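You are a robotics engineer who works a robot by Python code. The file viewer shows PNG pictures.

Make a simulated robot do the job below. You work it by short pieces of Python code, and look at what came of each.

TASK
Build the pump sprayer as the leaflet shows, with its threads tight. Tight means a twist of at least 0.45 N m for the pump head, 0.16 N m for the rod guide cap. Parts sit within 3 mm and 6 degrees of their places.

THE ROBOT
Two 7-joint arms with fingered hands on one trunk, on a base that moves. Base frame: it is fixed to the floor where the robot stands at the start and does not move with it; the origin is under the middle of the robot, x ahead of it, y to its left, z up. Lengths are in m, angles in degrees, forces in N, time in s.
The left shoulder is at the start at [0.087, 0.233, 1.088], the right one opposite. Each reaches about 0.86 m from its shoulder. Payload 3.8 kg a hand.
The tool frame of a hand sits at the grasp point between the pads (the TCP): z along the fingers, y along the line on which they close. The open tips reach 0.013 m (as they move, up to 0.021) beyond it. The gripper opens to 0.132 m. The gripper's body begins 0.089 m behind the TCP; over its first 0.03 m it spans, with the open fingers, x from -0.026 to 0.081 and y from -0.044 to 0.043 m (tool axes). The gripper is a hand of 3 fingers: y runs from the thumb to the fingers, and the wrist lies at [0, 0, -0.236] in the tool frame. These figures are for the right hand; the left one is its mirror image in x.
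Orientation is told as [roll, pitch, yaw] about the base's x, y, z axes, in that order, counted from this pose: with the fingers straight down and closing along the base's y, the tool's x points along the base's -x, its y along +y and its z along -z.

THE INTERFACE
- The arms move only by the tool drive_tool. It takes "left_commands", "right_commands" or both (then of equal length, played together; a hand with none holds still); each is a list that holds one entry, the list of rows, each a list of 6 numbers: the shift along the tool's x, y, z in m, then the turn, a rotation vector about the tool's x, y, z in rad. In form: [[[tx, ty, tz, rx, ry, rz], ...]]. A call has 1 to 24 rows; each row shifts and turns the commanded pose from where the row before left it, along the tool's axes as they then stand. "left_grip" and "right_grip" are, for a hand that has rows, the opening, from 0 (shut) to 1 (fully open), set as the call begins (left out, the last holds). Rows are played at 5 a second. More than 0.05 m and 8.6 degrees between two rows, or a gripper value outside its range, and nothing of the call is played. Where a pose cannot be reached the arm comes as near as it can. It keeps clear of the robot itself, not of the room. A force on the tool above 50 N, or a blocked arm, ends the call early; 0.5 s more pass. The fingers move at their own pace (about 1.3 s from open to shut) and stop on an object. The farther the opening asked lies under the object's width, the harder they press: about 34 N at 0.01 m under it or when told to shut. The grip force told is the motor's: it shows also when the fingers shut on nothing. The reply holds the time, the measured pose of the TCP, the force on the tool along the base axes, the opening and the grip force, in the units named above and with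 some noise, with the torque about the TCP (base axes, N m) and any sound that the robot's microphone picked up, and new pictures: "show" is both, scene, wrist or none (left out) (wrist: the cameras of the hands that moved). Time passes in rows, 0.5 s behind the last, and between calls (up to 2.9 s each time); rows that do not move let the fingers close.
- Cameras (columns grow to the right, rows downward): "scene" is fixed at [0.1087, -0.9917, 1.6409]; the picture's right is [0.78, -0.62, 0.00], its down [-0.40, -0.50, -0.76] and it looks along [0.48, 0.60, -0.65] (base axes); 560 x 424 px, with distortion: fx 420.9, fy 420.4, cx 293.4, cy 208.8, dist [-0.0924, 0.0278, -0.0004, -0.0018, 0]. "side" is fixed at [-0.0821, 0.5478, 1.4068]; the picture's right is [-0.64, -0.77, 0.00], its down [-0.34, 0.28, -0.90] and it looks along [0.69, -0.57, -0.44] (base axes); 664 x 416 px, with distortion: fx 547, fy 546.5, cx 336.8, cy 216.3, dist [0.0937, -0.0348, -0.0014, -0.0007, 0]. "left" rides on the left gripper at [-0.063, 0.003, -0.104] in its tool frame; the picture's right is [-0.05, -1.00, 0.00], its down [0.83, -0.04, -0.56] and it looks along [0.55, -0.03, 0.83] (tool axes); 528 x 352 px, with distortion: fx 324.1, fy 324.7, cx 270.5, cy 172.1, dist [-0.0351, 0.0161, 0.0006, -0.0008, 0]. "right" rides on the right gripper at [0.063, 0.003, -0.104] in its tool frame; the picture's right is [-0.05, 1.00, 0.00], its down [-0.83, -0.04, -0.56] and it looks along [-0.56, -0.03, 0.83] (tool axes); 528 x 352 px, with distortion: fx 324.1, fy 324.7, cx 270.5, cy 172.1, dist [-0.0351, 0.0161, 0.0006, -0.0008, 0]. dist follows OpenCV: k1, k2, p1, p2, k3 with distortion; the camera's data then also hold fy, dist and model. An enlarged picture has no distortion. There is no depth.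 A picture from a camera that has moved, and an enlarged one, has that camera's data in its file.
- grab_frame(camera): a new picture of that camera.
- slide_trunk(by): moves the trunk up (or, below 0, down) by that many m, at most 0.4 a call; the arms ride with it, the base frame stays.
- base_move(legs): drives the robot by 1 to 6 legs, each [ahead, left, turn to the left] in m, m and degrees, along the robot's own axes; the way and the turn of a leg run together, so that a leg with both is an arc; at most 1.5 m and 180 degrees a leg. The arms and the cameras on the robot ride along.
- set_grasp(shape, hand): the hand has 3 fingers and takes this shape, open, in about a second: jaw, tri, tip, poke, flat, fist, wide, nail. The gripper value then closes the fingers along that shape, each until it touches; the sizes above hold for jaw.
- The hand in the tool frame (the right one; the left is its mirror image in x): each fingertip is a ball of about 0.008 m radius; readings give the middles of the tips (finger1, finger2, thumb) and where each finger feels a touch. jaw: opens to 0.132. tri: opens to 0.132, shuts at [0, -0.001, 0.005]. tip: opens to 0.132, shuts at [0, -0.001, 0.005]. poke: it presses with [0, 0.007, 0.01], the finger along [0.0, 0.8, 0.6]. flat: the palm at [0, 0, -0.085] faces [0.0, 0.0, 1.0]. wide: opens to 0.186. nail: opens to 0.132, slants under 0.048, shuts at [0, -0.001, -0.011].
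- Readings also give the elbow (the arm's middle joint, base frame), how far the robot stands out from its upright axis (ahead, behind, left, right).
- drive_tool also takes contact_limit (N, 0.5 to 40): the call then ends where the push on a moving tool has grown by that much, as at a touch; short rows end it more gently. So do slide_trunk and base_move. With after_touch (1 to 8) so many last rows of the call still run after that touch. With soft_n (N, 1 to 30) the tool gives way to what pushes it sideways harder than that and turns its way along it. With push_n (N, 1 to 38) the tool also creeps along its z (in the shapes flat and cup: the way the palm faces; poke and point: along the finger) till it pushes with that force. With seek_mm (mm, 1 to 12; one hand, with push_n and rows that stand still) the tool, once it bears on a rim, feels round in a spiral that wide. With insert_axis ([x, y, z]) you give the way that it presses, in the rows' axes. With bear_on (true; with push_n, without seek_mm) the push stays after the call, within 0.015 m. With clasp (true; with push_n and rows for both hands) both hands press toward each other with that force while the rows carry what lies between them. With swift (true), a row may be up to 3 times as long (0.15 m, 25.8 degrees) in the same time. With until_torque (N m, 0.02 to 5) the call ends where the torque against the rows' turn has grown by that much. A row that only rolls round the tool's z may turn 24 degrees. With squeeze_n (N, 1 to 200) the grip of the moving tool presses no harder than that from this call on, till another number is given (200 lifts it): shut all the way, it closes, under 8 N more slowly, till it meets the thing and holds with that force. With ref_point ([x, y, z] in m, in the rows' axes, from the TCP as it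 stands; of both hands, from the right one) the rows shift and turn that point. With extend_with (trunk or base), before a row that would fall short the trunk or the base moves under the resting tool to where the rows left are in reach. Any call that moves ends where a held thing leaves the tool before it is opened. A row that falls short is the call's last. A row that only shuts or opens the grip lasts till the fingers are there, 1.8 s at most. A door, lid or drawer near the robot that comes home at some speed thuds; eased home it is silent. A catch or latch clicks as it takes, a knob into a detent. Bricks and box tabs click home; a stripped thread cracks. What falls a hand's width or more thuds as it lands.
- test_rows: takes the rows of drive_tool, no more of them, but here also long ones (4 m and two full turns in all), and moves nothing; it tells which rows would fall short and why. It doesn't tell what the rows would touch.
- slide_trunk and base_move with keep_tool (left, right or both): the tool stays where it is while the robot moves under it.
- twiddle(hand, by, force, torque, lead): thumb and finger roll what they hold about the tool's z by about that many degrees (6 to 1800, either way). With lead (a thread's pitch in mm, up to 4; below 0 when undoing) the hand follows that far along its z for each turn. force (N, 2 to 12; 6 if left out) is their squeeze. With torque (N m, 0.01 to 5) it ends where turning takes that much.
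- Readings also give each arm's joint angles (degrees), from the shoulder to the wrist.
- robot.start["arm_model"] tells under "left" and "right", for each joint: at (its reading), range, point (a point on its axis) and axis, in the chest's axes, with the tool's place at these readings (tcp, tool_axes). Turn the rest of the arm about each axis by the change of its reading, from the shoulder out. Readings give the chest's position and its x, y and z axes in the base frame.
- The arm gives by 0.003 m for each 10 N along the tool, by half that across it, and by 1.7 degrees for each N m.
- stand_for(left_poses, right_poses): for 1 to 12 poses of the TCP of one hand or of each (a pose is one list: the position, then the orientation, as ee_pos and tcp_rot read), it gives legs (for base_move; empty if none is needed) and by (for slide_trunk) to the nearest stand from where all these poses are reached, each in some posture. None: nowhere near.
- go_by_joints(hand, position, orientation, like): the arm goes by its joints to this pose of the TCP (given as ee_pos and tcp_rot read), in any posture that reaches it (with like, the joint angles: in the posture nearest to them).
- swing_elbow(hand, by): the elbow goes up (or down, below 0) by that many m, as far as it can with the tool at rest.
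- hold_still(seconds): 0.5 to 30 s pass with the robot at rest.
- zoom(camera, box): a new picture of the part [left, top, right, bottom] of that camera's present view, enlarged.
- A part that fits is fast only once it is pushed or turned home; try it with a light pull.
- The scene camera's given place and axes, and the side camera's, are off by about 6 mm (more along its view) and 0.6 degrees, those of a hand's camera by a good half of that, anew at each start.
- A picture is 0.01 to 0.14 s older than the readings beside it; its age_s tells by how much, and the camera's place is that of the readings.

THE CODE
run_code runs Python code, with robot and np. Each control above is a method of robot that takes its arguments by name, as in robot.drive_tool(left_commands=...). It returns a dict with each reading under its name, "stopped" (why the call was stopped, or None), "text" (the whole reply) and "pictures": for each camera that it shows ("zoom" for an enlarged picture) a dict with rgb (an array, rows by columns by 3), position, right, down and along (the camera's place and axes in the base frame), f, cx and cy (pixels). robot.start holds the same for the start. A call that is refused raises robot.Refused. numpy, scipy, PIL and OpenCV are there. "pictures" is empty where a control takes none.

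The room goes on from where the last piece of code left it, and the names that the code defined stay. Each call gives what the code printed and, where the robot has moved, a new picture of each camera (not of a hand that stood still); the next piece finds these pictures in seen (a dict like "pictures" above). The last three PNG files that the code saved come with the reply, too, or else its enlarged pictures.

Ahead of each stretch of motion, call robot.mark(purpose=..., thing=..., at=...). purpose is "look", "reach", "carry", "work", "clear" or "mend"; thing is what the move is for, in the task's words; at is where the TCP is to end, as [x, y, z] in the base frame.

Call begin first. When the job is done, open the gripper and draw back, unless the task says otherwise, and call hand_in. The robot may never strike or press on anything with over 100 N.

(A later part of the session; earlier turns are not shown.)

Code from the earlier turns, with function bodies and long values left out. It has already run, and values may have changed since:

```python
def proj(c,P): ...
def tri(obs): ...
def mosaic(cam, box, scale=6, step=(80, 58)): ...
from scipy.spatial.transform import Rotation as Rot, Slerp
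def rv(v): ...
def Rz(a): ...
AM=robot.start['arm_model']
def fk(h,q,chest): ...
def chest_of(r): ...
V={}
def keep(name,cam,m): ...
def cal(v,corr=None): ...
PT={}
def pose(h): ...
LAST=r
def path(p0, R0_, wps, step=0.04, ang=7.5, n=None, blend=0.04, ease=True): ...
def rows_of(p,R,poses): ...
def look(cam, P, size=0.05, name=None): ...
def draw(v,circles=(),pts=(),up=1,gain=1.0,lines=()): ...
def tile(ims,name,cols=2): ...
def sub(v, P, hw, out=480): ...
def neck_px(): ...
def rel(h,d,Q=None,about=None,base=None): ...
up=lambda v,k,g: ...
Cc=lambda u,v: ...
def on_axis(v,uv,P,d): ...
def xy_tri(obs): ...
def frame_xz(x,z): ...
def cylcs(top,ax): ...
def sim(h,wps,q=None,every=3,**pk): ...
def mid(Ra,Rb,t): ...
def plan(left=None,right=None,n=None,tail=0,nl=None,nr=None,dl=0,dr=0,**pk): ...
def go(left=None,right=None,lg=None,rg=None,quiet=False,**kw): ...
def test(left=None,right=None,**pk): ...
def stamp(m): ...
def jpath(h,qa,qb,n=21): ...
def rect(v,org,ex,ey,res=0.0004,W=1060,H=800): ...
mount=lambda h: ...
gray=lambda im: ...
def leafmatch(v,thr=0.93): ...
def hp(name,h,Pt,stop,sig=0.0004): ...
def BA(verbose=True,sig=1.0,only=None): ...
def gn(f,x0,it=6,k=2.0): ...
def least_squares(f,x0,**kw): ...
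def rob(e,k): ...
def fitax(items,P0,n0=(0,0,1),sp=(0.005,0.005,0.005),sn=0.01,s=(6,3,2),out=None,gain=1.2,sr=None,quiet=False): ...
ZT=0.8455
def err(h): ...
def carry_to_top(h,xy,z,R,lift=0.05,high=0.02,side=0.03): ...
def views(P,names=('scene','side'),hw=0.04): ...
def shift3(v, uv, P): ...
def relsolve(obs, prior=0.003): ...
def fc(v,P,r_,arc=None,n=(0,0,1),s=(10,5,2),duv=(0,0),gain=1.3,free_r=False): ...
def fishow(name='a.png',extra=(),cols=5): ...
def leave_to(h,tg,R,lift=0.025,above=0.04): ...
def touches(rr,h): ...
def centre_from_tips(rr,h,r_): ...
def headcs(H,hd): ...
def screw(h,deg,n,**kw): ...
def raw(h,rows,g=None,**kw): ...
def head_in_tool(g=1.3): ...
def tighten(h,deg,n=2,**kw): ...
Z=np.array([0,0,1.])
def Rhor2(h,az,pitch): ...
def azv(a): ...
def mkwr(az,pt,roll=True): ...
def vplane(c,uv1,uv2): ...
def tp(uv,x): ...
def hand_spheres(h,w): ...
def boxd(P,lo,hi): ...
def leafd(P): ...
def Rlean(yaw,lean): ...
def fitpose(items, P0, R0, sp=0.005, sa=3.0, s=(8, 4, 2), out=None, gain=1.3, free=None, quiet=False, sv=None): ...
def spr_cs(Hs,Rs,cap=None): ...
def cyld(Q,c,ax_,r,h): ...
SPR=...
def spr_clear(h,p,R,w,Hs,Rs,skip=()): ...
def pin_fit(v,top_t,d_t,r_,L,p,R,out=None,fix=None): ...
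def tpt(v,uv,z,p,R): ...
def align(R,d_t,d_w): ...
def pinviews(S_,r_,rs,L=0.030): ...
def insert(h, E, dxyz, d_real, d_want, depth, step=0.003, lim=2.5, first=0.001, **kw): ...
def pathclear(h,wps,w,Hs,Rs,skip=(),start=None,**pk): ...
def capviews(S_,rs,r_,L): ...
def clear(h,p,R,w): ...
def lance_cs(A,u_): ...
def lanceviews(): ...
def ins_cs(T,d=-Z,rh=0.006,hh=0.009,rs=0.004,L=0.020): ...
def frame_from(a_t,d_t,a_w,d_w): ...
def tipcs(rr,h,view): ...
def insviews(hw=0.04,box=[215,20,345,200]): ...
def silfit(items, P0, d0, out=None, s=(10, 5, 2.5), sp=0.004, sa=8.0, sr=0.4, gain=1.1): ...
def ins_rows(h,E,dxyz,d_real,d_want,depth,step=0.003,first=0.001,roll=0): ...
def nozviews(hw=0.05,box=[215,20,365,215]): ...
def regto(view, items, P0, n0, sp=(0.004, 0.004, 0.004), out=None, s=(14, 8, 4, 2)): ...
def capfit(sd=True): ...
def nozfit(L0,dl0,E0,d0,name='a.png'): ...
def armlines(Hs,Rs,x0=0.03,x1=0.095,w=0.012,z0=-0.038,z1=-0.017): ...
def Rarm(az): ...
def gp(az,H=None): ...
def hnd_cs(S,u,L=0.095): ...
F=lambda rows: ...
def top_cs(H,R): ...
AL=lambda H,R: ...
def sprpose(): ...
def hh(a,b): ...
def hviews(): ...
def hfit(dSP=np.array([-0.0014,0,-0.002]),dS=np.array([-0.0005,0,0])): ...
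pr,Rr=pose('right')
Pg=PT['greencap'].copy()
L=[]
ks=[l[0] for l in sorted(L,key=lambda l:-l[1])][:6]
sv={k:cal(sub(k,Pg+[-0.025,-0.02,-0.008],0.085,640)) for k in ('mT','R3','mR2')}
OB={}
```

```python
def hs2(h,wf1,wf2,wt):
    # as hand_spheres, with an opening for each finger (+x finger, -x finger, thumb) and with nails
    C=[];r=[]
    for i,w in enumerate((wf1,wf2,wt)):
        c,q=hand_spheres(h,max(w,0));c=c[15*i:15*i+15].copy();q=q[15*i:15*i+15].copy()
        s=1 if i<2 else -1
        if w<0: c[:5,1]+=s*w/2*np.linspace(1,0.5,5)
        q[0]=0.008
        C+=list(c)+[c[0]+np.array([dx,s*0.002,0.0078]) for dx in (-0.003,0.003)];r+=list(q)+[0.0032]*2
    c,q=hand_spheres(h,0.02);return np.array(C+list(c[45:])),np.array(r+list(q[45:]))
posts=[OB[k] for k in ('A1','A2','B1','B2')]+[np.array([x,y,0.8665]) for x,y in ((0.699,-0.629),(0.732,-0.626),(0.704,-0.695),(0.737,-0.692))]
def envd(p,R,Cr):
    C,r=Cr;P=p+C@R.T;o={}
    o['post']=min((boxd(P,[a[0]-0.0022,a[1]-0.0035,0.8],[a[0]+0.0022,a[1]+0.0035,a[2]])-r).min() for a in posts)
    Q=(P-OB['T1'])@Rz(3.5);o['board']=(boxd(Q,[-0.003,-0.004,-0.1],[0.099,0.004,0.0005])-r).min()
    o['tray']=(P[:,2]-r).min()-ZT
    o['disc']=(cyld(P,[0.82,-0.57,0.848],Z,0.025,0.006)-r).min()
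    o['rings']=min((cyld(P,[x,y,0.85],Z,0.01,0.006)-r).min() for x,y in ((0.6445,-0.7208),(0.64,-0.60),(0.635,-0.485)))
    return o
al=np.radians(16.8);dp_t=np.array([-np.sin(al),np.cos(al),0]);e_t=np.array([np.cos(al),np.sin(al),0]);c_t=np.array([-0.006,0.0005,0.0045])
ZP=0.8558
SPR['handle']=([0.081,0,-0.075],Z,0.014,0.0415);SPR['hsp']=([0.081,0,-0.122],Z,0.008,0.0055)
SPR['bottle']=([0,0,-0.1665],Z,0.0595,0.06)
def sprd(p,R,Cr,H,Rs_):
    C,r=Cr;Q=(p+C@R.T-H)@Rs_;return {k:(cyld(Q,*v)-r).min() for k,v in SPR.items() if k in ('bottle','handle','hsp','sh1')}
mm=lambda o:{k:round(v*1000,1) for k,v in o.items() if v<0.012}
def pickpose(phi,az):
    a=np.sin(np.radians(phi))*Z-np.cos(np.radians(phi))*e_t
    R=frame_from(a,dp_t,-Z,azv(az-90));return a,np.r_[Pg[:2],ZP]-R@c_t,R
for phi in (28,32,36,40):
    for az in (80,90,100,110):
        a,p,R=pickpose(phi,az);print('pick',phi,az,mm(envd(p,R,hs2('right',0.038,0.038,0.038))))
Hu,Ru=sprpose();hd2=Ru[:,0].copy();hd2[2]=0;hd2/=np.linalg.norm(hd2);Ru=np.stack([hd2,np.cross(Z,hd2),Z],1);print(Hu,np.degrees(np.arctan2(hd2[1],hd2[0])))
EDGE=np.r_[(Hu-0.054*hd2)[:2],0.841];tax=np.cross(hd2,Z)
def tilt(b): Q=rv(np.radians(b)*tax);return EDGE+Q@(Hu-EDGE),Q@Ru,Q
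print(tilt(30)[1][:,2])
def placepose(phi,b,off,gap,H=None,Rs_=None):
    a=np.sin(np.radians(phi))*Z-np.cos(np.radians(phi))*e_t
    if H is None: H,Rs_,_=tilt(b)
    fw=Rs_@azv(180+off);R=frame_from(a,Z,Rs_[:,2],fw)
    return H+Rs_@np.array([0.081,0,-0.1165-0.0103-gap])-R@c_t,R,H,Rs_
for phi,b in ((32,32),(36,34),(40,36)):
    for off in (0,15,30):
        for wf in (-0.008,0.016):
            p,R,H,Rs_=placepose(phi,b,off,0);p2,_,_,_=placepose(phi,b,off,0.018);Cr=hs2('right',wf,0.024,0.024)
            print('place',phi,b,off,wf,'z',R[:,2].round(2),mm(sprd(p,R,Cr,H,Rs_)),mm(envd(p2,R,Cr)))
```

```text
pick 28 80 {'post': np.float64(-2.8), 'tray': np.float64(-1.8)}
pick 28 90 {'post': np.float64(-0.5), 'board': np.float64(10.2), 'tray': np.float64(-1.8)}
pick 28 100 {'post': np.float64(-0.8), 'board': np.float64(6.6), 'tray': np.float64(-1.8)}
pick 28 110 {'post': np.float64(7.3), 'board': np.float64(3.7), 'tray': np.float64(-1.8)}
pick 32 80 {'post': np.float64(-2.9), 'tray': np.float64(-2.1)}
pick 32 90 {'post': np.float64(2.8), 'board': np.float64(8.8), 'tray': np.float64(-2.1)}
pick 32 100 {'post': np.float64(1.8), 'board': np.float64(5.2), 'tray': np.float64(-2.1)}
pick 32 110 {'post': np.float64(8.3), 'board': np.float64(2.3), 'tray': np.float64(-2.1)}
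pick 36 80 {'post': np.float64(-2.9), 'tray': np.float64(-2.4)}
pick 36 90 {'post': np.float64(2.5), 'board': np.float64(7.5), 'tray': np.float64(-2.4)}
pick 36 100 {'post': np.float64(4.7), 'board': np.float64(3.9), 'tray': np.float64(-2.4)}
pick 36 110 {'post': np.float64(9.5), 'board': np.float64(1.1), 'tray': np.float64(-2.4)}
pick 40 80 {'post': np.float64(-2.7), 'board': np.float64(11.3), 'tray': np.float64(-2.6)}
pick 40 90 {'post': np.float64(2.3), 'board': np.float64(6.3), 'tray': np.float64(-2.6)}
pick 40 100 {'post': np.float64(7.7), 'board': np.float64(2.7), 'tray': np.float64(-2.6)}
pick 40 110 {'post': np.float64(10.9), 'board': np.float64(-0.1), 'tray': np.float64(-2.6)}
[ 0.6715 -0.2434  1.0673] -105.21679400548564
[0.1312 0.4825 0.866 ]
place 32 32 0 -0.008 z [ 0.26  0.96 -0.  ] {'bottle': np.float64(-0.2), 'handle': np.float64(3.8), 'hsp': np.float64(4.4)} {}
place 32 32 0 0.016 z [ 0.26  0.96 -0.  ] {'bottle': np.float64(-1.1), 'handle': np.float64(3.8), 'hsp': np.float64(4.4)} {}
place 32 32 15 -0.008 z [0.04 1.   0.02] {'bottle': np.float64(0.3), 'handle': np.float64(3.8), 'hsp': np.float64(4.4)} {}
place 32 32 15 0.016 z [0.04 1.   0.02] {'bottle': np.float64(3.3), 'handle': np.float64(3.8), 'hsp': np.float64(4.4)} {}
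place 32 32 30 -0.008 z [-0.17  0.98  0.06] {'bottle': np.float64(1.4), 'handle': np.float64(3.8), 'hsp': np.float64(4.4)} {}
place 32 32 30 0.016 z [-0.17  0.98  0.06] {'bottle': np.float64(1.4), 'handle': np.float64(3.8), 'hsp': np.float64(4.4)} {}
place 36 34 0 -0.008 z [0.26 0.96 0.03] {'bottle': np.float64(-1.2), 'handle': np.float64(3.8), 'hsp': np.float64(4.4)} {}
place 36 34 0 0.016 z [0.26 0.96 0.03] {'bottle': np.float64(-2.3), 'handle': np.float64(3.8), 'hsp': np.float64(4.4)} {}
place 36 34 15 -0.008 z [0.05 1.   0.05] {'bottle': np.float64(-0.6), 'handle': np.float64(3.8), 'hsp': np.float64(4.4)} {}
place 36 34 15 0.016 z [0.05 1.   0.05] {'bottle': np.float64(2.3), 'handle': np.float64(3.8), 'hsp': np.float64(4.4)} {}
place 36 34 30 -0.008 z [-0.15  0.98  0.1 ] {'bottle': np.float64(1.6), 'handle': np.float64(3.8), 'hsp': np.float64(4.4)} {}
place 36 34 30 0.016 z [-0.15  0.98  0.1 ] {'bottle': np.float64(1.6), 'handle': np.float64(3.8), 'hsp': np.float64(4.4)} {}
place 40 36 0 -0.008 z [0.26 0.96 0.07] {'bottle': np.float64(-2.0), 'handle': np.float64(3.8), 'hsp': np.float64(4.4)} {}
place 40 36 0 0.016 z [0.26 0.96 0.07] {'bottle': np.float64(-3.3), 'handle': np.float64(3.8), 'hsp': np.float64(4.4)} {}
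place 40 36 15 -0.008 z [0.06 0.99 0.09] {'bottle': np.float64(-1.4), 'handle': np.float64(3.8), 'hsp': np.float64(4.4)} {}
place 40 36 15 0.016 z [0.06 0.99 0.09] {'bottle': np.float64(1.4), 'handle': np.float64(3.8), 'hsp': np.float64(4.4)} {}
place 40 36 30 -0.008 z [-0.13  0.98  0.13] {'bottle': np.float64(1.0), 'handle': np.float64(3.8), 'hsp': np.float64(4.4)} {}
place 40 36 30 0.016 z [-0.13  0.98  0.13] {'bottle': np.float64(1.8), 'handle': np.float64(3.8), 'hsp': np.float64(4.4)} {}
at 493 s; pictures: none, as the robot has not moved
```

```python
ZP=0.857;PHI=31;BETA=32;OFF=20
a_t,pp,Rp=pickpose(PHI,104)
pr,Rr=pose('right');pl,Rl=pose('left')
pre=pp-0.022*Rp[:,2]+np.array([0,0,0.018])
WR=[(pr-0.04*azv(85)+[0,0,0.001],Rr),(np.array([0.705,-0.44,0.975]),mid(Rr,Rp,0.4)),(pre+[-0.005,-0.005,0.03],Rp),(pre,Rp)]
def chk(ps,Cr,H=None,Rs_=None):
    o={}
    for p,R in ps:
        d=envd(p,R,Cr)
        if H is not None: d.update(sprd(p,R,Cr,H,Rs_))
        for k,v in d.items(): o[k]=min(o.get(k,1),v)
    return {k:round(float(v)*1000,1) for k,v in o.items() if v<0.02}
print(chk(path(pr,Rr,WR,n=50,blend=0.025),hs2('right',0.04,0.04,0.04),Hu,Ru));pathclear('right',WR,0.04,Hu,Ru,blend=0.025)
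print(chk(path(pre,Rp,[(pp+[0,0,0.008],Rp),(pp,Rp)],n=20,blend=0.005),hs2('right',0.034,0.034,0.034)))
pI,RI,HT,RT=placepose(PHI,BETA,OFF,0.018);print(pI,RI[:,2])
pO=pI+0.035*RT[:,0]
def rollmid(Ra,Rb,f):
    # turn the fingers' direction the short way, and roll the negative way about them
    Q=align(np.eye(3),Ra[:,2],Rb[:,2]);rem=(Q@Ra).T@Rb;an=np.degrees(np.arctan2(rem[1,0],rem[0,0]))
    if an>0: an-=360
    return mid(np.eye(3),Q,f)@Ra@Rz(an*f)
WC=[(pp+[0,0,0.02],Rp),(pp+[-0.005,0.0,0.07],rollmid(Rp,RI,0.12)),(np.array([0.72,-0.43,0.985]),rollmid(Rp,RI,0.45)),(np.array([0.68,-0.35,1.0]),rollmid(Rp,RI,0.85)),(pO,RI)]
psC=path(pp,Rp,WC,n=60,blend=0.025)
print('carry',chk(psC[4:],hs2('right',0.016,0.024,0.024),HT,RT),chk(path(pO,RI,[(pI,RI),(pI+0.018*RT[:,2],RI)],n=20,blend=0.002),hs2('right',0.016,0.024,0.024),HT,RT))
pathclear('right',WC,0.024,HT,RT,start=(pp,Rp))
sim('right',WR+[(pp,Rp)]+WC+[(pI,RI),(pI+0.02*RT[:,2],RI)],every=4)
t=test(right=WR+[(pp,Rp)]+WC+[(pI,RI),(pI+0.02*RT[:,2],RI)])
WT=[(EDGE+tilt(b)[2]@(pl-EDGE),tilt(b)[2]@Rl) for b in np.linspace(0,BETA,5)[1:]]
sim('left',WT);t=test(left=WT)
```

```text
{'handle': 5.3}
right {'bottle': 23, 'sh1': 22, 'under': 18, 'handle': 5, 'arm': 22}
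{'post': 5.3, 'board': 4.9, 'tray': -0.3}
[ 0.6682 -0.2645  0.9757] [-0.032   0.9994  0.0099]
carry {} {'bottle': 5.2, 'sh1': 17.1, 'handle': 3.8, 'hsp': 4.4}
right {'hsp': 22, 'th2': 3, 'tray': 11}
0 [ 0.647 -0.349  0.991] [ 42.  70. -10. 125. 137. -41.  30.] elbow [ 0.41 -0.78  0.95] wrist [ 0.63 -0.58  1.02] err 0.0
4 [ 0.725 -0.463  0.956] [ 59.  69. -15.  89. 137. -83.   8.] elbow [ 0.47 -0.76  0.97] wrist [ 0.75 -0.68  1.04] err 0.0
8 [ 0.761 -0.484  0.883] [ 69.  62. -24.  71. 125. -95. -10.] elbow [ 0.52 -0.72  0.96] wrist [ 0.81 -0.68  1.  ] err 0.0
12 [ 0.751 -0.474  0.941] [ 66.  62. -14.  78. 127. -94. -28.] elbow [ 0.51 -0.73  0.96] wrist [ 0.79 -0.68  1.05] err 0.0
16 [ 0.732 -0.447  0.968] [ 61.  58.  -5.  88. 127. -90. -49.] elbow [ 0.49 -0.73  0.94] wrist [ 0.76 -0.67  1.05] err 0.0
20 [ 0.713 -0.417  0.988] [ 57.  52.   2.  96. 124. -86. -70.] elbow [ 0.49 -0.71  0.9 ] wrist [ 0.74 -0.64  1.05] err 0.0
24 [ 0.696 -0.382  0.994] [ 53.  44.   7. 105. 118. -82. -93.] elbow [ 0.48 -0.69  0.86] wrist [ 0.71 -0.61  1.03] err 0.0
28 [ 0.678 -0.343  0.999] [  51.   34.    8.  111.  113.  -79. -118.] elbow [ 0.47 -0.65  0.83] wrist [ 0.69 -0.58  1.01] err 0.0
32 [ 0.668 -0.265  0.983] [  50.   23.    1.  115.  102.  -73. -140.] elbow [ 0.46 -0.59  0.79] wrist [ 0.68 -0.5   0.98] err 0.0
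33 [ 0.671 -0.254  0.993] [  52.   22.    0.  115.  101.  -72. -138.] elbow [ 0.47 -0.58  0.8 ] wrist [ 0.68 -0.49  0.99] err 0.0
34 rows; every row is in reach
right fingertips at the last pose, as now bent (base frame): [[0.654, -0.249, 0.977], [0.651, -0.249, 1.001], [0.69, -0.25, 0.993]]
0 [ 0.659 -0.291  1.054] [ 136.   41.  -68.   91.  -66.   99. -110.] elbow [0.61 0.01 1.21] wrist [ 0.66 -0.28  1.29] err 0.0
3 [ 0.679 -0.218  1.075] [ 124.   60.  -58.   97.  -59.   92. -122.] elbow [0.59 0.12 1.18] wrist [ 0.7  -0.13  1.29] err 0.0
5 [ 0.689 -0.181  1.078] [ 117.   68.  -54.   97.  -53.   89. -130.] elbow [0.57 0.16 1.15] wrist [ 0.72 -0.06  1.28] err 0.0
6 rows; every row is in reach
left fingertips at the last pose, as now bent (base frame): [[0.702, -0.198, 1.081], [0.708, -0.178, 1.068], [0.671, -0.178, 1.076]]
at 493 s; pictures: scene, side
```

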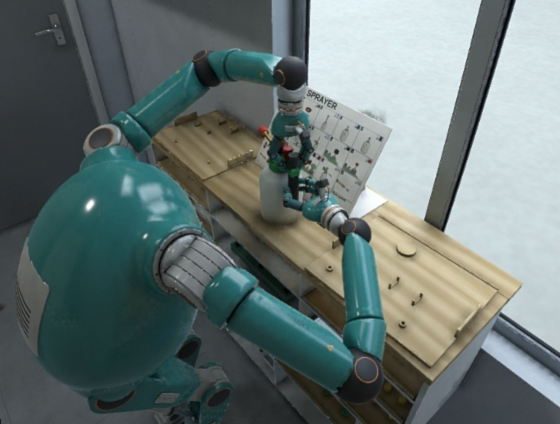

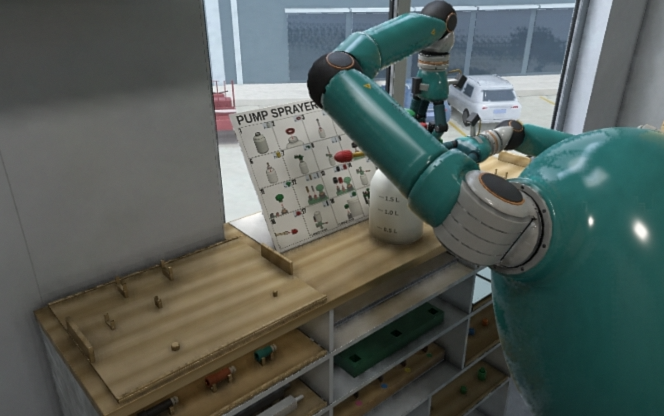

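```python
def armclear(rr,h='right'):
    P=fk(h,np.array(rr[h+'_joint angles']),chest_of(rr))[2];e,w=np.array(rr[h+'_elbow']),P[5]
    Q=np.linspace(e,w,15);r=np.linspace(0.055,0.045,15)
    d=(boxd(Q,[0.55,-0.86,0.5],[0.95,0.5,0.86])-r).min();print('elbow',e,'wrist',w.round(3),'forearm to bench %.0f mm'%(d*1000));return d
armclear(LAST)
robot.mark(purpose='reach',thing='green end cap',at=list(pp))
rr=go(right=WR,rg=0.30,dr=2,blend=0.025,nr=12,n=12)
armclear(rr)
uv=proj(cal(dict(robot.grab_frame(camera='right')['pictures']['right'],cam='right')),Pg-[0,0,0.008])[0];print(uv)
keep('R22','right',mosaic('right',[170,60,400,290],3.5))
def gc_cs(T,d=-Z): return [(T,0.0135,d),(T+0.0015*d,0.015,d),(T+0.0156*d,0.015,d)]
look('scene',Hu-0.08*Z+0.05*hd2,0.13,'scD')
def hb_cs(H,R): return [(H+R@np.array([0.081,0,z_]),r_,R[:,2]) for z_,r_ in ((-0.0335,0.014),(-0.1165,0.013),(-0.1275,0.008))]
tile([draw('R22',gc_cs(Pg),gain=1.1),draw('scD',hb_cs(*sprpose()),up=1.5,gain=1.4)],'a.png')
```

```text
elbow [ 0.433  -0.7719  0.9496] wrist [ 0.628 -0.562  1.017] forearm to bench 72 mm
t 497.1 stopped: None
  right p [ 0.7652 -0.4969  0.8925] rpy [ 26.3  55.3 -45. ] F [0.0, 0.4, -0.4] M [0.0, 0.01, 0.0] w 0.0388 gf 0.1 q [70.2, 61.7, -22.5, 67.7, 124.4, -98.6, -9.6]
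   tips [[0.0116, 0.0278, 0.0049], [-0.0113, 0.0278, 0.0041], [-0.001, -0.0292, 0.004]]
  | left_touch: [[-0.0115, 0.0118, 0.0053], [0.0108, 0.0125, 0.0047], [0.0003, -0.013, 0.0037]]
  | right joints allow a turn about the tool's z of: [200.0, -170.0]
elbow [ 0.5216 -0.7242  0.9707] wrist [ 0.815 -0.698  1.013] forearm to bench 59 mm
[275.3326 164.2677]
at 497 s; pictures: scene, right, side, a.png
```

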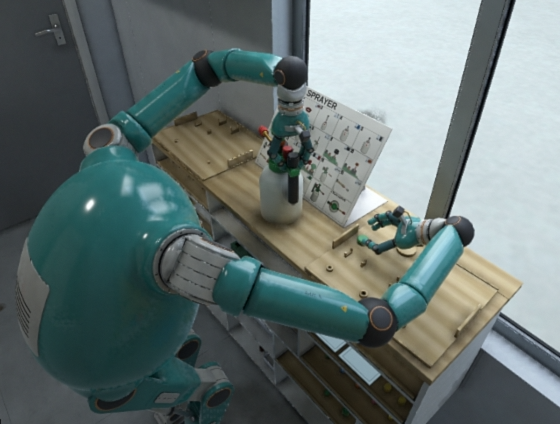

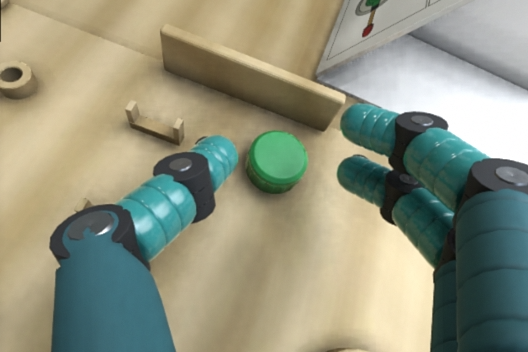

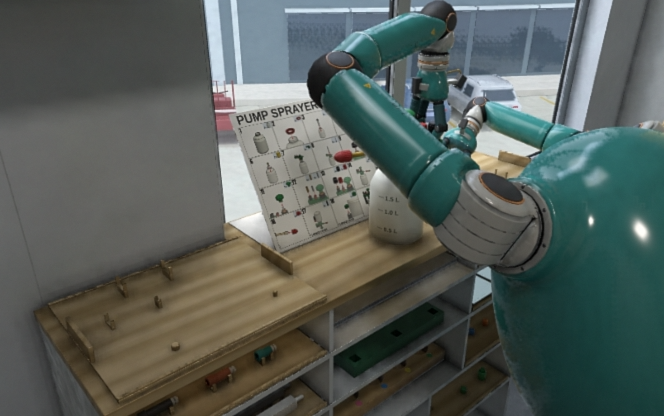

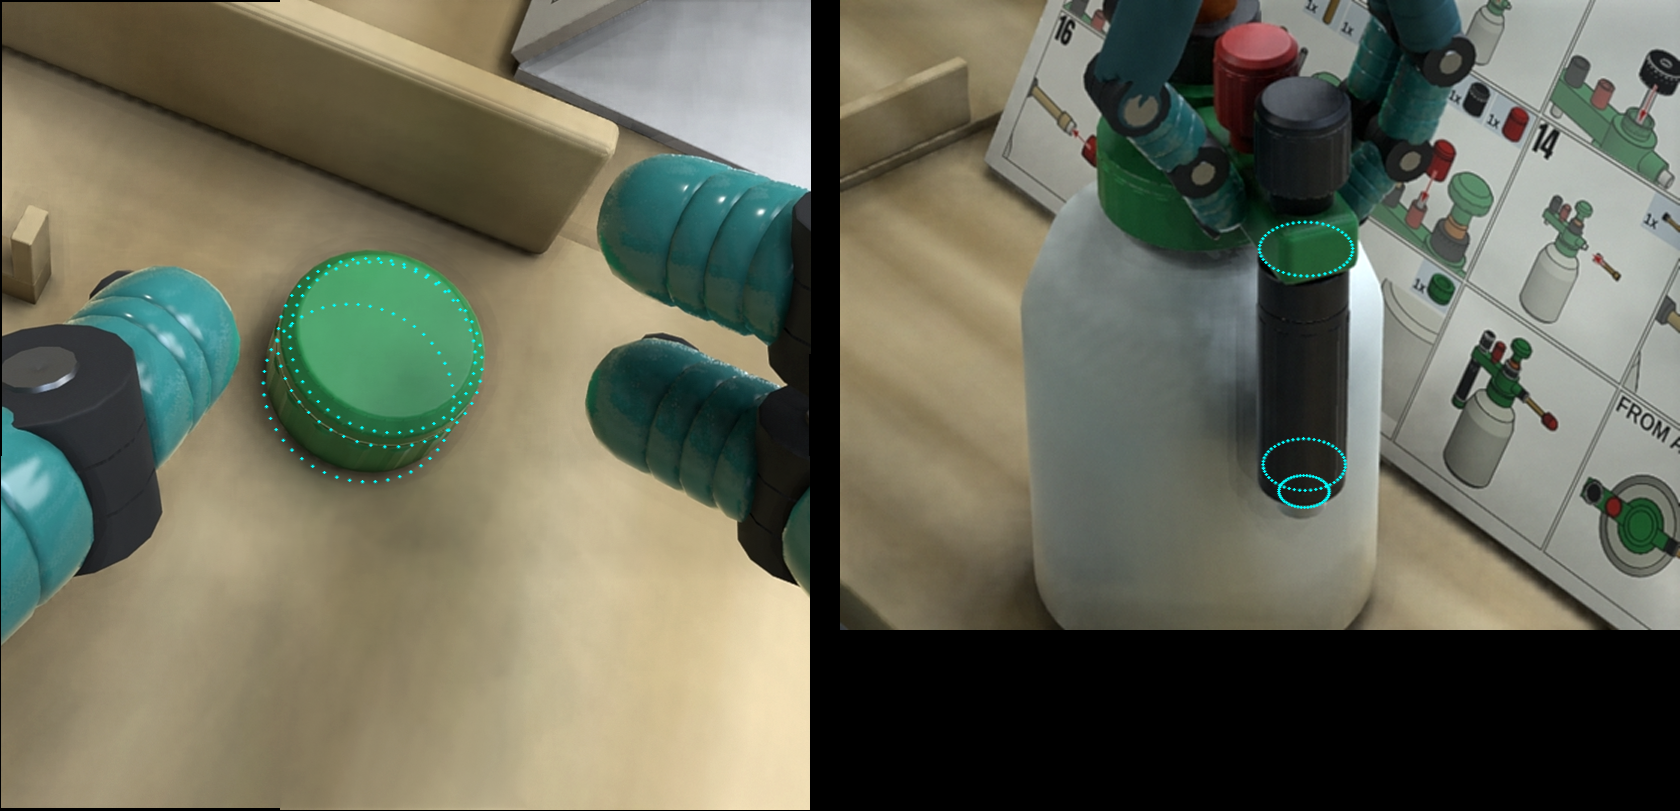

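```python
out=[]
look('scene',Pg,0.04,'scG')
Pf,_=fitax([('R22',0,0.0131,None),('R22',ZT+0.0005-Pg[2],0.0147,[(200,290)]),('R22',-0.0017,0.0148,[(0,130)])],Pg+[0.0005,0.0015,0],sp=(0.004,0.004,0.0004),s=(10,6,3),out=out,sr=0.3)
print(Pf-Pg)
H,R=sprpose();look('scene',H+R@np.array([0.081,0,-0.12]),0.035,'scB')
Pb,_=fitax([('scB',0.001,0.0078,[(200,340)])],H+R@np.array([0.081,0,-0.1315]),sp=(0.001,0.0005,0.003),s=(10,6,3),out=out,gain=1.5)
print(R.T@(Pb-H))
tile(out+[draw('scG',gc_cs(Pf),gain=1.2),draw('scB',[(H+R@np.array([0.081,0,z_]),r_,R[:,2]) for z_,r_ in ((-0.118,0.0139),(-0.120,0.012),(-0.1305,0.0078))],gain=1.5)],'a.png',2)
```

```text
fit [ 0.7625 -0.4774  0.8613] axis [-0.  0.  1.] tilt 0.0 err [0.82, 1.28, 0.42] ('dr', array([ 0.05,  0.83, -0.21]))
[-0.0002  0.002   0.0002]
fit [ 0.651  -0.3214  0.9387] axis [0. 0. 1.] tilt 0.0 err [1.24] 
[ 0.0809  0.0003 -0.1288]
at 497 s; pictures: a.png
```

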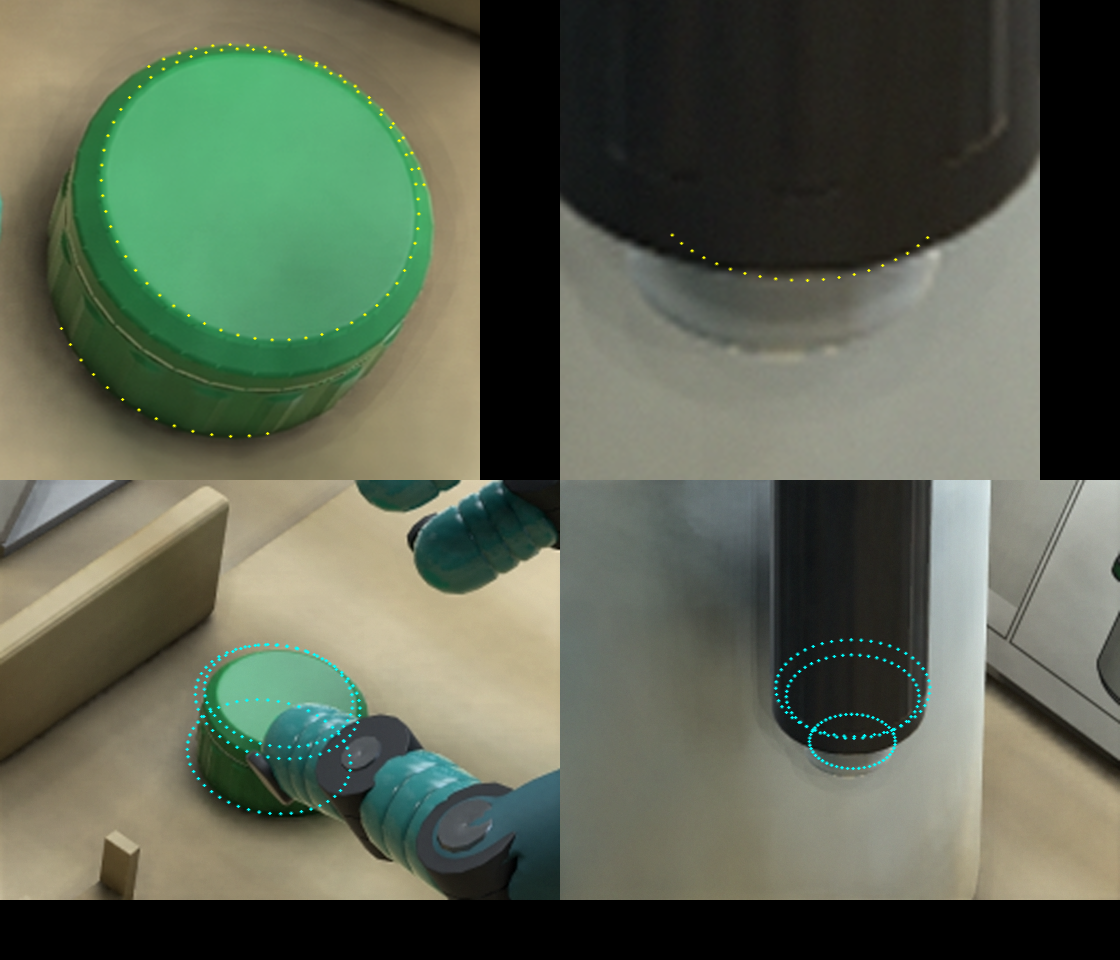

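```python
SPR['handle']=([0.081,0,-0.078],Z,0.014,0.0445);SPR['hsp']=([0.081,0,-0.1275],Z,0.008,0.0055)
Pg=np.array([0.7626,-0.4778,0.8612]);ZP=0.8572
a_t,pp,Rp=pickpose(PHI,104)
robot.mark(purpose='reach',thing='green end cap',at=list(pp))
rr=go(right=[(pp+[0,-0.001,0.009],Rp),(pp,Rp)],rg=0.262,n=6,tail=1,blend=0.006,contact_limit=3)
armclear(rr);pr,Rr=pose('right')
keep('R22','right',mosaic('right',[200,80,380,240],4.5));look('scene',Pg,0.05,'scG')
out=[]
Pf,_=fitax([('R22',0,0.0131,[(150,380)]),('R22',-0.0022,0.0149,[(60,330)])],Pg,sp=(0.004,0.004,0.0004),s=(14,8,4),out=out,sr=0.1)
print(Rr.T@(np.r_[Pf[:2],ZP]-pr),c_t,[(pr+Rr@np.array(t)).round(4) for t in rr['right_fingertips']])
tile([draw('R22',gc_cs(Pf),pts=[pr+Rr@c_t],gain=1.1),draw('scG',tipcs(rr,'right','scG'),up=1.5,gain=1.2)]+out,'a.png')
```

```text
t 499.4 stopped: stopped in row 7 (right hand): the force on the tool changed by as much as was asked; the commanded pose now lies on the row's line, as far along as the tool got
  right p [ 0.7607 -0.4793  0.8653] rpy [ 25.2  54.9 -46. ] F [-0.7, 0.5, 0.9] M [0.0, 0.06, 0.04] w 0.0349 gf 0.2 q [67.7, 60.0, -23.1, 70.7, 122.4, -95.3, -9.5]
   tips [[0.0125, 0.0246, 0.005], [-0.0119, 0.0254, 0.0053], [0.0002, -0.0266, 0.0034]]
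  | left_touch: [[-0.0113, 0.0113, 0.0057], [0.0111, 0.0118, 0.0051], [0.0005, -0.0138, 0.0042]]
  | right_touch: [-, -, [-0.0051, -0.0288, 0.014]]
  | right joints allow a turn about the tool's z of: [200.0, -170.0]
  | stopped in row 7 (right hand): the force on the tool changed by as much as was asked; the commanded pose now lies on the row's line, as far along as the tool got
elbow [ 0.517  -0.719   0.9565] wrist [ 0.81  -0.678  0.988] forearm to bench 45 mm
fit [ 0.7633 -0.4774  0.8614] axis [-0.  0.  1.] tilt 0.0 err [0.94, 0.78] ('dr', array([-0.12,  0.2 ]))
[-0.0068  0.001   0.0052] [-0.006   0.0005  0.0045] [array([ 0.7766, -0.4607,  0.8789]), array([ 0.787 , -0.4702,  0.859 ]), array([ 0.7362, -0.4864,  0.8571])]
at 499 s; pictures: scene, right, side, a.png
```

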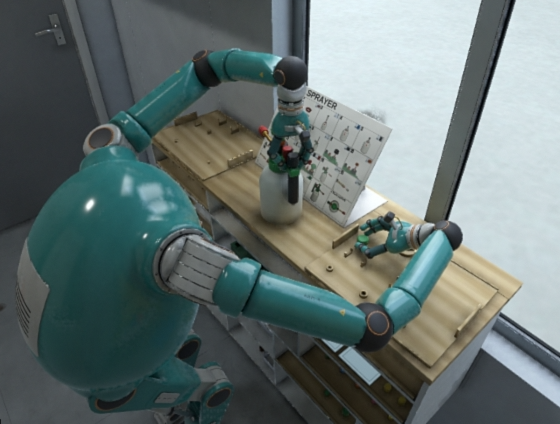

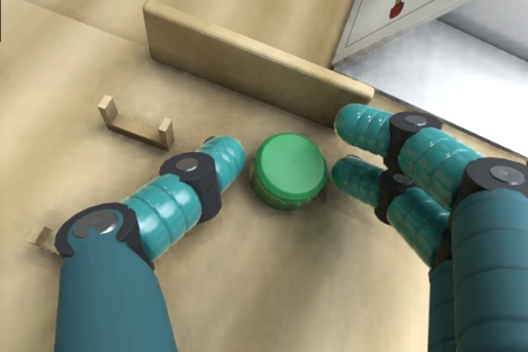

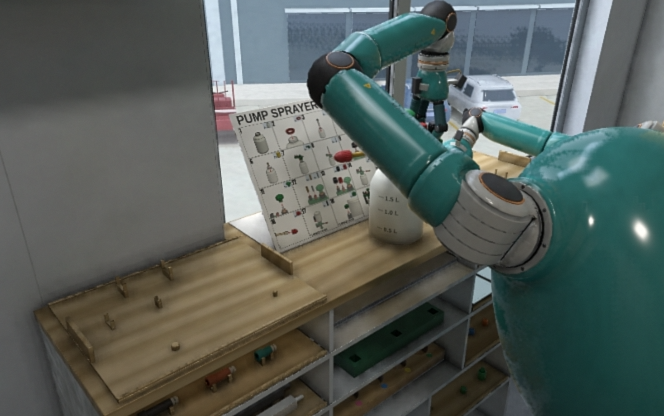

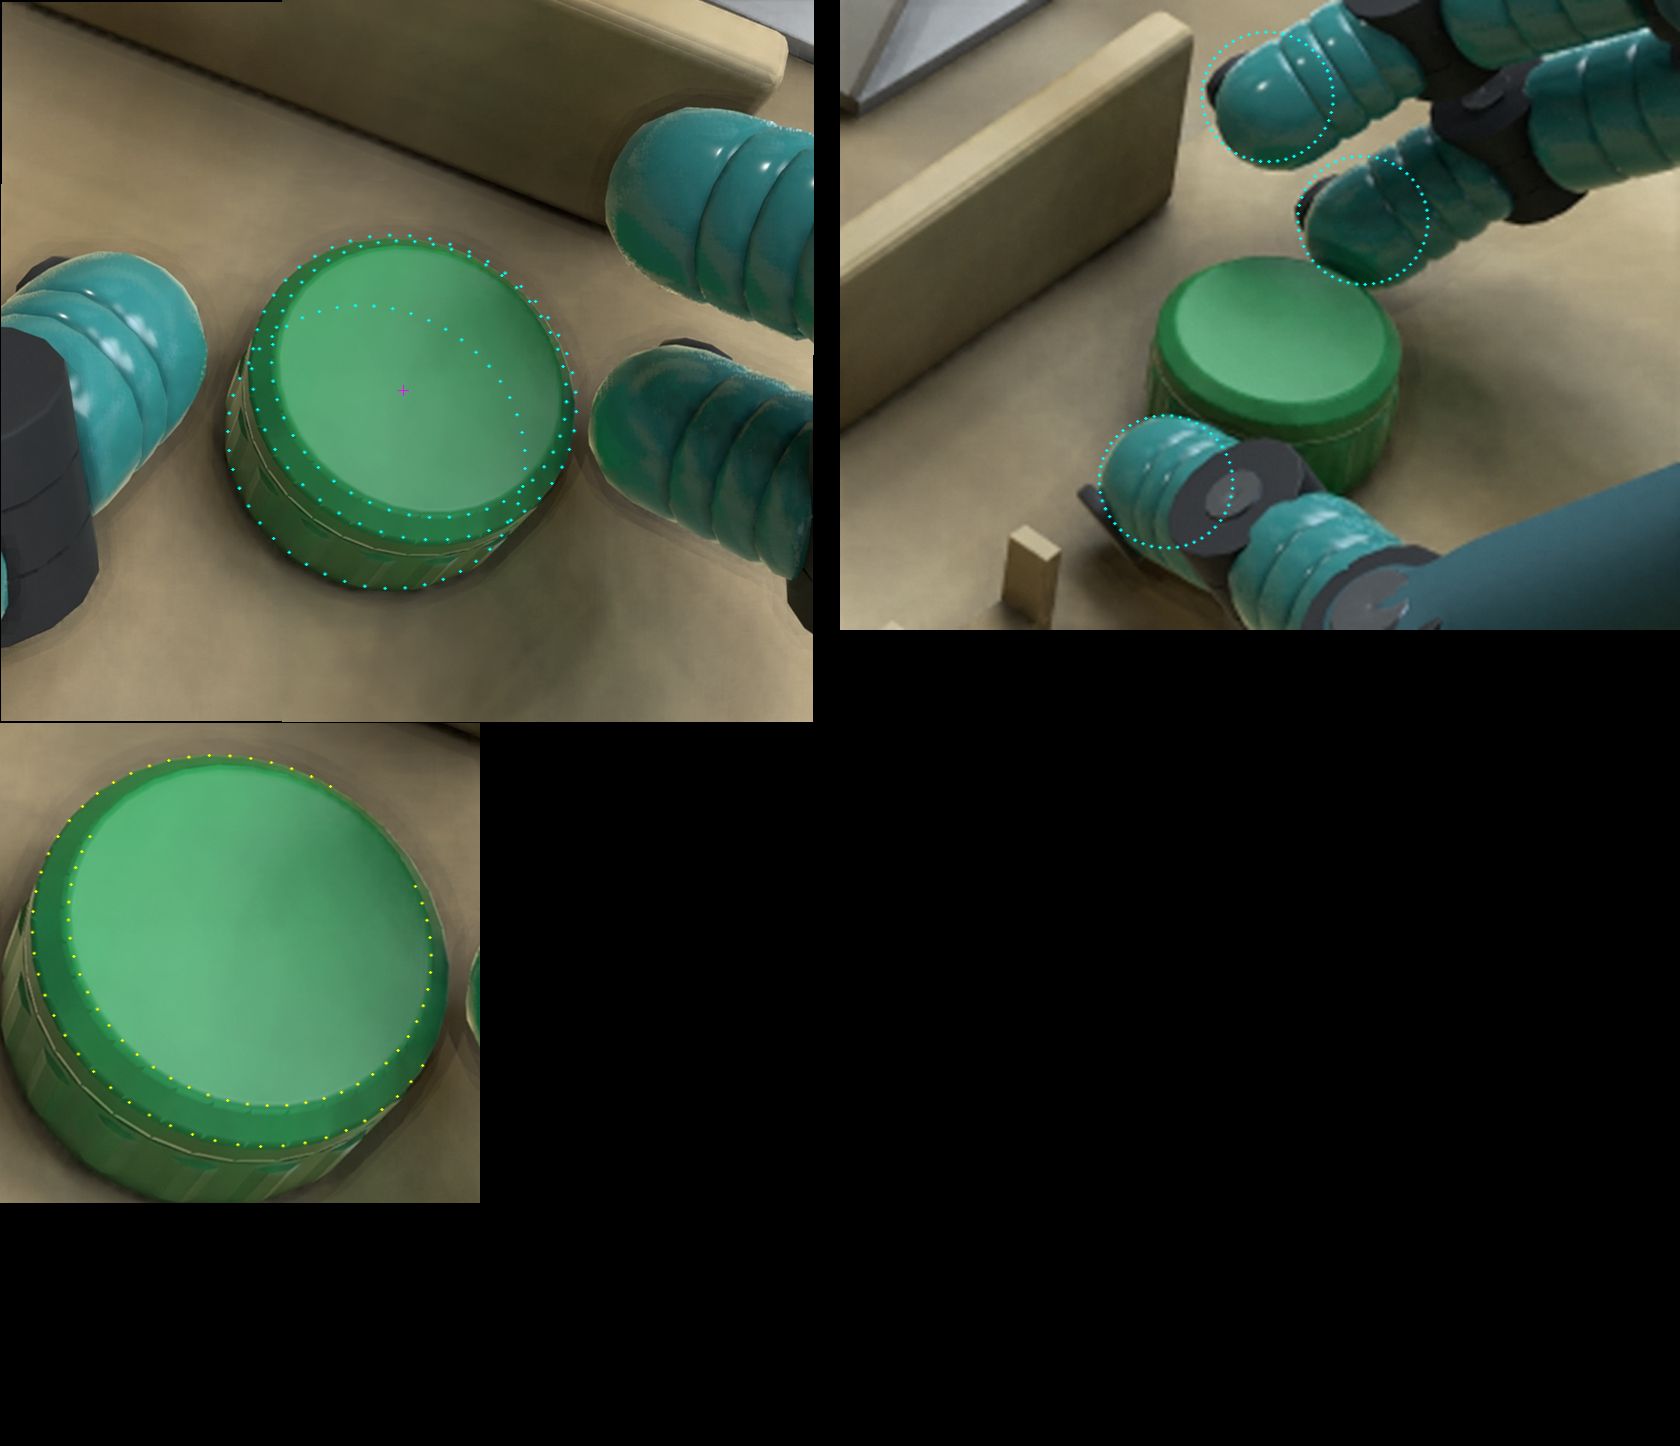

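```python
pr,Rr=pose('right')
d=Rr@np.array([-0.0003,0.0003,0.0]);d[2]=0
rows=rows_of(pr,Rr,[(pr+d+[0,0,-0.0005],Rr),(pr+d+[0,0,-0.0013],Rr)])+[[0]*6]*3
rr=raw('right',rows,g=0.115,squeeze_n=14)
pr,Rr=pose('right')
keep('R22','right',mosaic('right',[200,80,380,240],4.5));look('scene',Pg,0.05,'scG')
print([(pr+Rr@np.array(t)).round(4) for t in rr['right_fingertips']])
tile([draw('R22',gc_cs(Pf),pts=[pr+Rr@c_t],gain=1.1),draw('scG',up=1.5,gain=1.2)],'a.png')
```

```text
t 501.1 stopped: None
  right p [ 0.7604 -0.4802  0.8652] rpy [ 25.3  54.8 -46.1] F [-0.8, 0.4, 1.3] M [0.01, 0.03, 0.0] w 0.021 gf 13.9 q [67.6, 59.9, -23.0, 70.7, 122.3, -95.2, -9.6]
   tips [[0.0121, 0.0074, 0.0012], [-0.0119, 0.0214, 0.0062], [-0.0003, -0.0182, 0.0033]]
  | left_mean force: [-0.25, -0.15, -0.06]
  | left_touch: [[-0.0109, 0.0115, 0.0055], [0.0101, 0.012, 0.0053], [0.0003, -0.0135, 0.0047]]
  | right_mean force: [-0.22, -0.12, 1.18]
  | right_touch: [-, [-0.0103, 0.0171, 0.0047], [-0.0006, -0.0125, 0.0044]]
  | right joints allow a turn about the tool's z of: [200.0, -170.0]
[array([ 0.762 , -0.4714,  0.8763]), array([ 0.783 , -0.472 ,  0.8575]), array([ 0.7436, -0.4845,  0.8587])]
at 501 s; pictures: scene, right, side, a.png
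```

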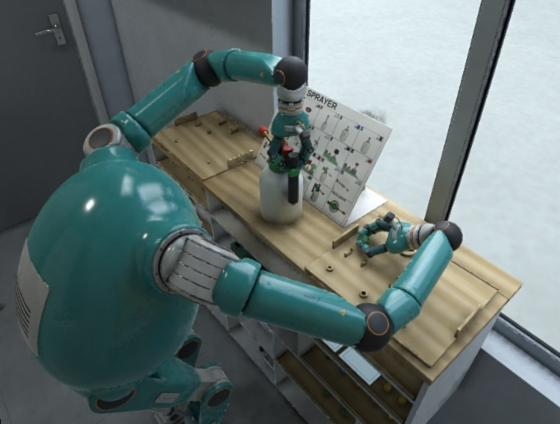

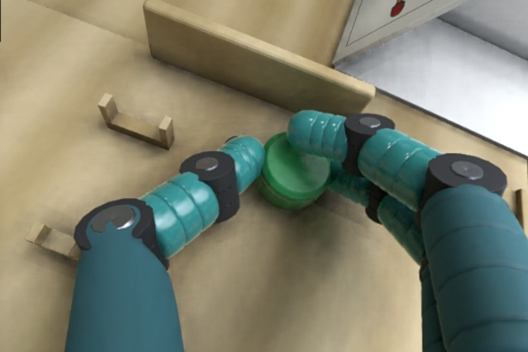

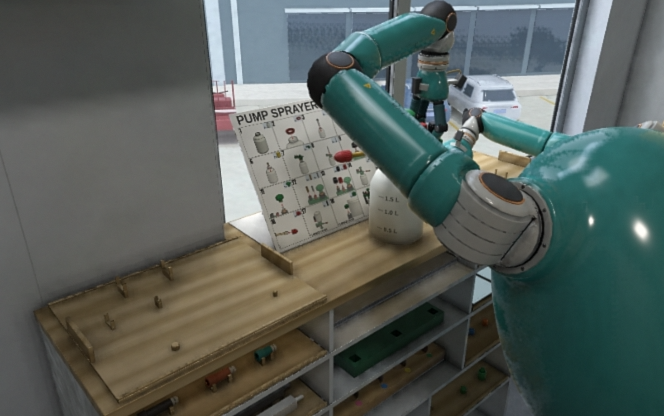

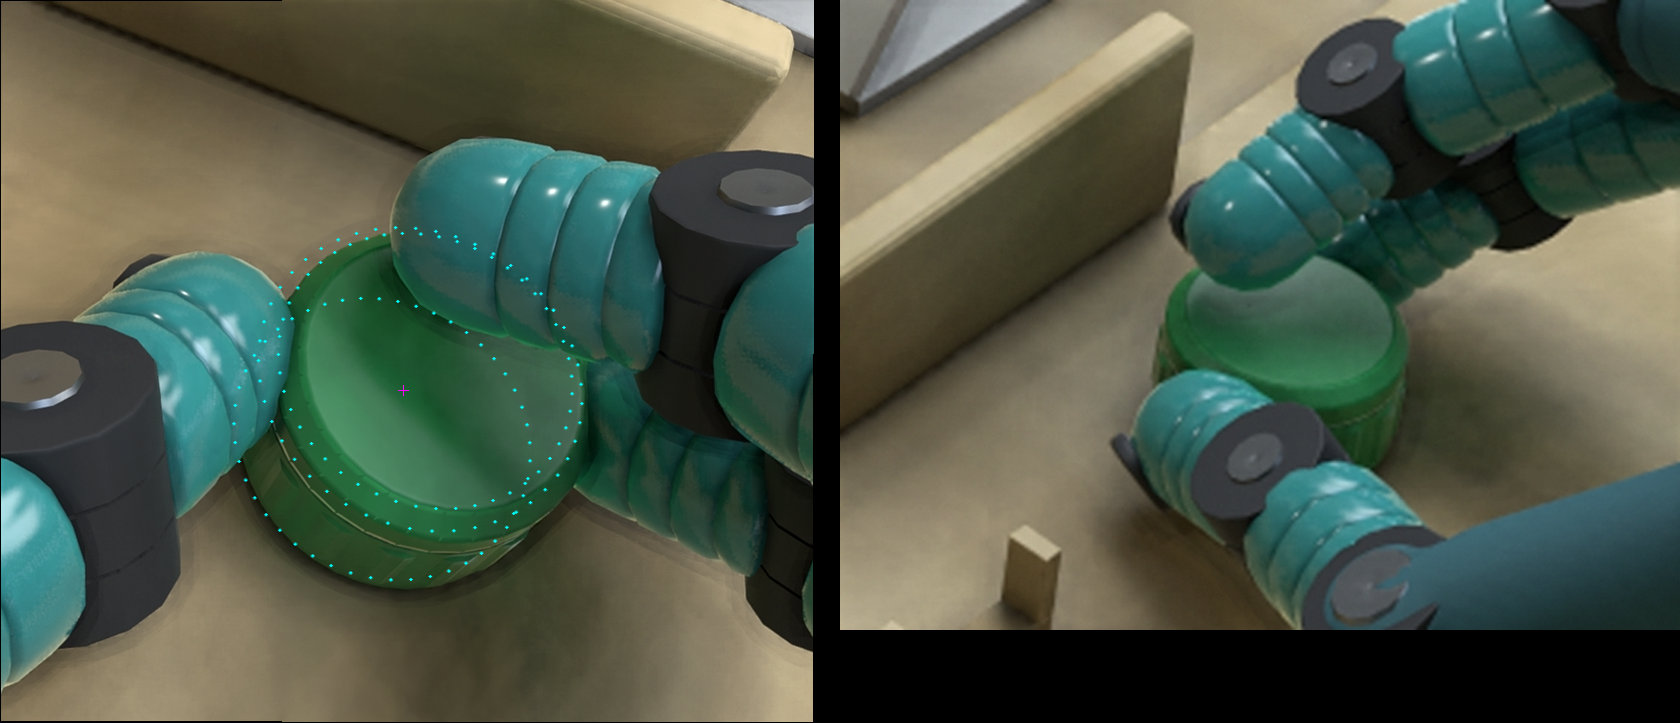

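```python
pr,Rr=pose('right');pl,Rl=pose('left');ch=chest_of(LAST)
out=[]
Pf,_=fitax([('R22',0,0.0130,[(150,350)]),('R22',-0.0022,0.0149,[(190,330)])],Pf+np.array([0.001,-0.0006,0]),sp=(0.004,0.004,0.0004),s=(14,8,4),out=out,sr=0.1)
tile(out,'a.png')
a_t=Rr.T@(-Z);T_t=Rr.T@(Pf-pr);M_t=T_t+0.0156*a_t;print(T_t,a_t)
def capplace(H,Rs_,gap,off=OFF):
    R=frame_from(a_t,Z,Rs_[:,2],Rs_@azv(180+off));return H+Rs_@np.array([0.081,0,-0.133-gap])-R@M_t,R
Hu,Ru0=sprpose();EDGE=np.r_[(Hu-0.054*hd2)[:2],0.841]
HT,RT,QT=tilt(BETA)
pI,RI=capplace(HT,RT,0.007);pO=pI+0.03*RT[:,0];print(pI,pO,RI[:,2])
def ik_elbow(h,p,R,q0,zel):
    rng=np.array(AM[h]['range'])
    def f(q):
        tp,tR,P,_=fk(h,q,ch);return np.r_[(tp-p)*1000,Rot.from_matrix(tR@R.T).as_rotvec()*300,(P[3][2]-zel)*200]
    s=least_squares(f,np.clip(q0,rng[:,0]+2,rng[:,1]-2),bounds=(rng[:,0]+1,rng[:,1]-1));return s.x,np.linalg.norm(s.fun)
p1=np.array([0.752,-0.478,0.975]);R1=rollmid(Rr,RI,0.12)
W1=[(pr+[0,0,0.025],Rr),(p1,R1)]
q1=sim('right',W1)
for zel in (0.93,0.98,1.02):
    q2,e=ik_elbow('right',pO,RI,np.array([55,65,-20,120,135,-45,-140.]),zel);print(zel,q2.round(0),round(e,2))
    FK=[fk('right',q1+(q2-q1)*x,ch) for x in np.linspace(0,1,25)]
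    ps=[(f_[0],f_[1]) for f_ in FK];Cr=hs2('right',-0.001,0.027,0.02)
    print('   ',chk(ps,Cr,HT,RT),'leaf',round(min(clear('right',p,R,0.024)['leaf'] for p,R in ps)*1000),'lowest',min(((p+Cr[0]@R.T)[:,2]-Cr[1]).min() for p,R in ps).round(3),[ps[i][0].round(3) for i in (6,12,18)])
```

```text
fit [ 0.7652 -0.4771  0.8614] axis [0. 0. 1.] tilt 0.0 err [0.81, 1.73] ('dr', array([-0.15,  0.11]))
[-0.0037  0.0045  0.0036] [-0.8171 -0.2461  0.5214]
[ 0.6705 -0.2688  0.9693] [ 0.6638 -0.2934  0.9852] [-0.0306  0.9994  0.0173]
0 [ 0.76  -0.48   0.883] [ 68.  61. -22.  72. 123. -95.  -8.] elbow [ 0.52 -0.72  0.96] wrist [ 0.81 -0.68  1.01] err 0.0
3 [ 0.753 -0.478  0.963] [ 71.  63. -16.  77. 127. -97. -15.] elbow [ 0.52 -0.73  0.98] wrist [ 0.8  -0.68  1.07] err 0.0
4 [ 0.752 -0.478  0.975] [ 71.  63. -15.  77. 128. -98. -16.] elbow [ 0.52 -0.73  0.98] wrist [ 0.8  -0.68  1.08] err 0.0
0.93 [  55.   63.  -27.  116.  146.  -41. -169.] 0.0
    {'hsp': 19.6} leaf 45 lowest 0.895 [array([ 0.743, -0.422,  0.972]), array([ 0.723, -0.371,  0.973]), array([ 0.695, -0.328,  0.978])]
0.98 [  57.   65.  -30.  117.  149.  -39. -171.] 7.98
    {'hsp': 19.1} leaf 47 lowest 0.898 [array([ 0.743, -0.422,  0.975]), array([ 0.722, -0.371,  0.978]), array([ 0.695, -0.327,  0.982])]
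1.02 [  58.   66.  -31.  117.  150.  -39. -171.] 15.41
    {'hsp': 18.7} leaf 48 lowest 0.9 [array([ 0.743, -0.422,  0.976]), array([ 0.722, -0.37 ,  0.98 ]), array([ 0.695, -0.327,  0.984])]
at 501 s; pictures: a.png
```

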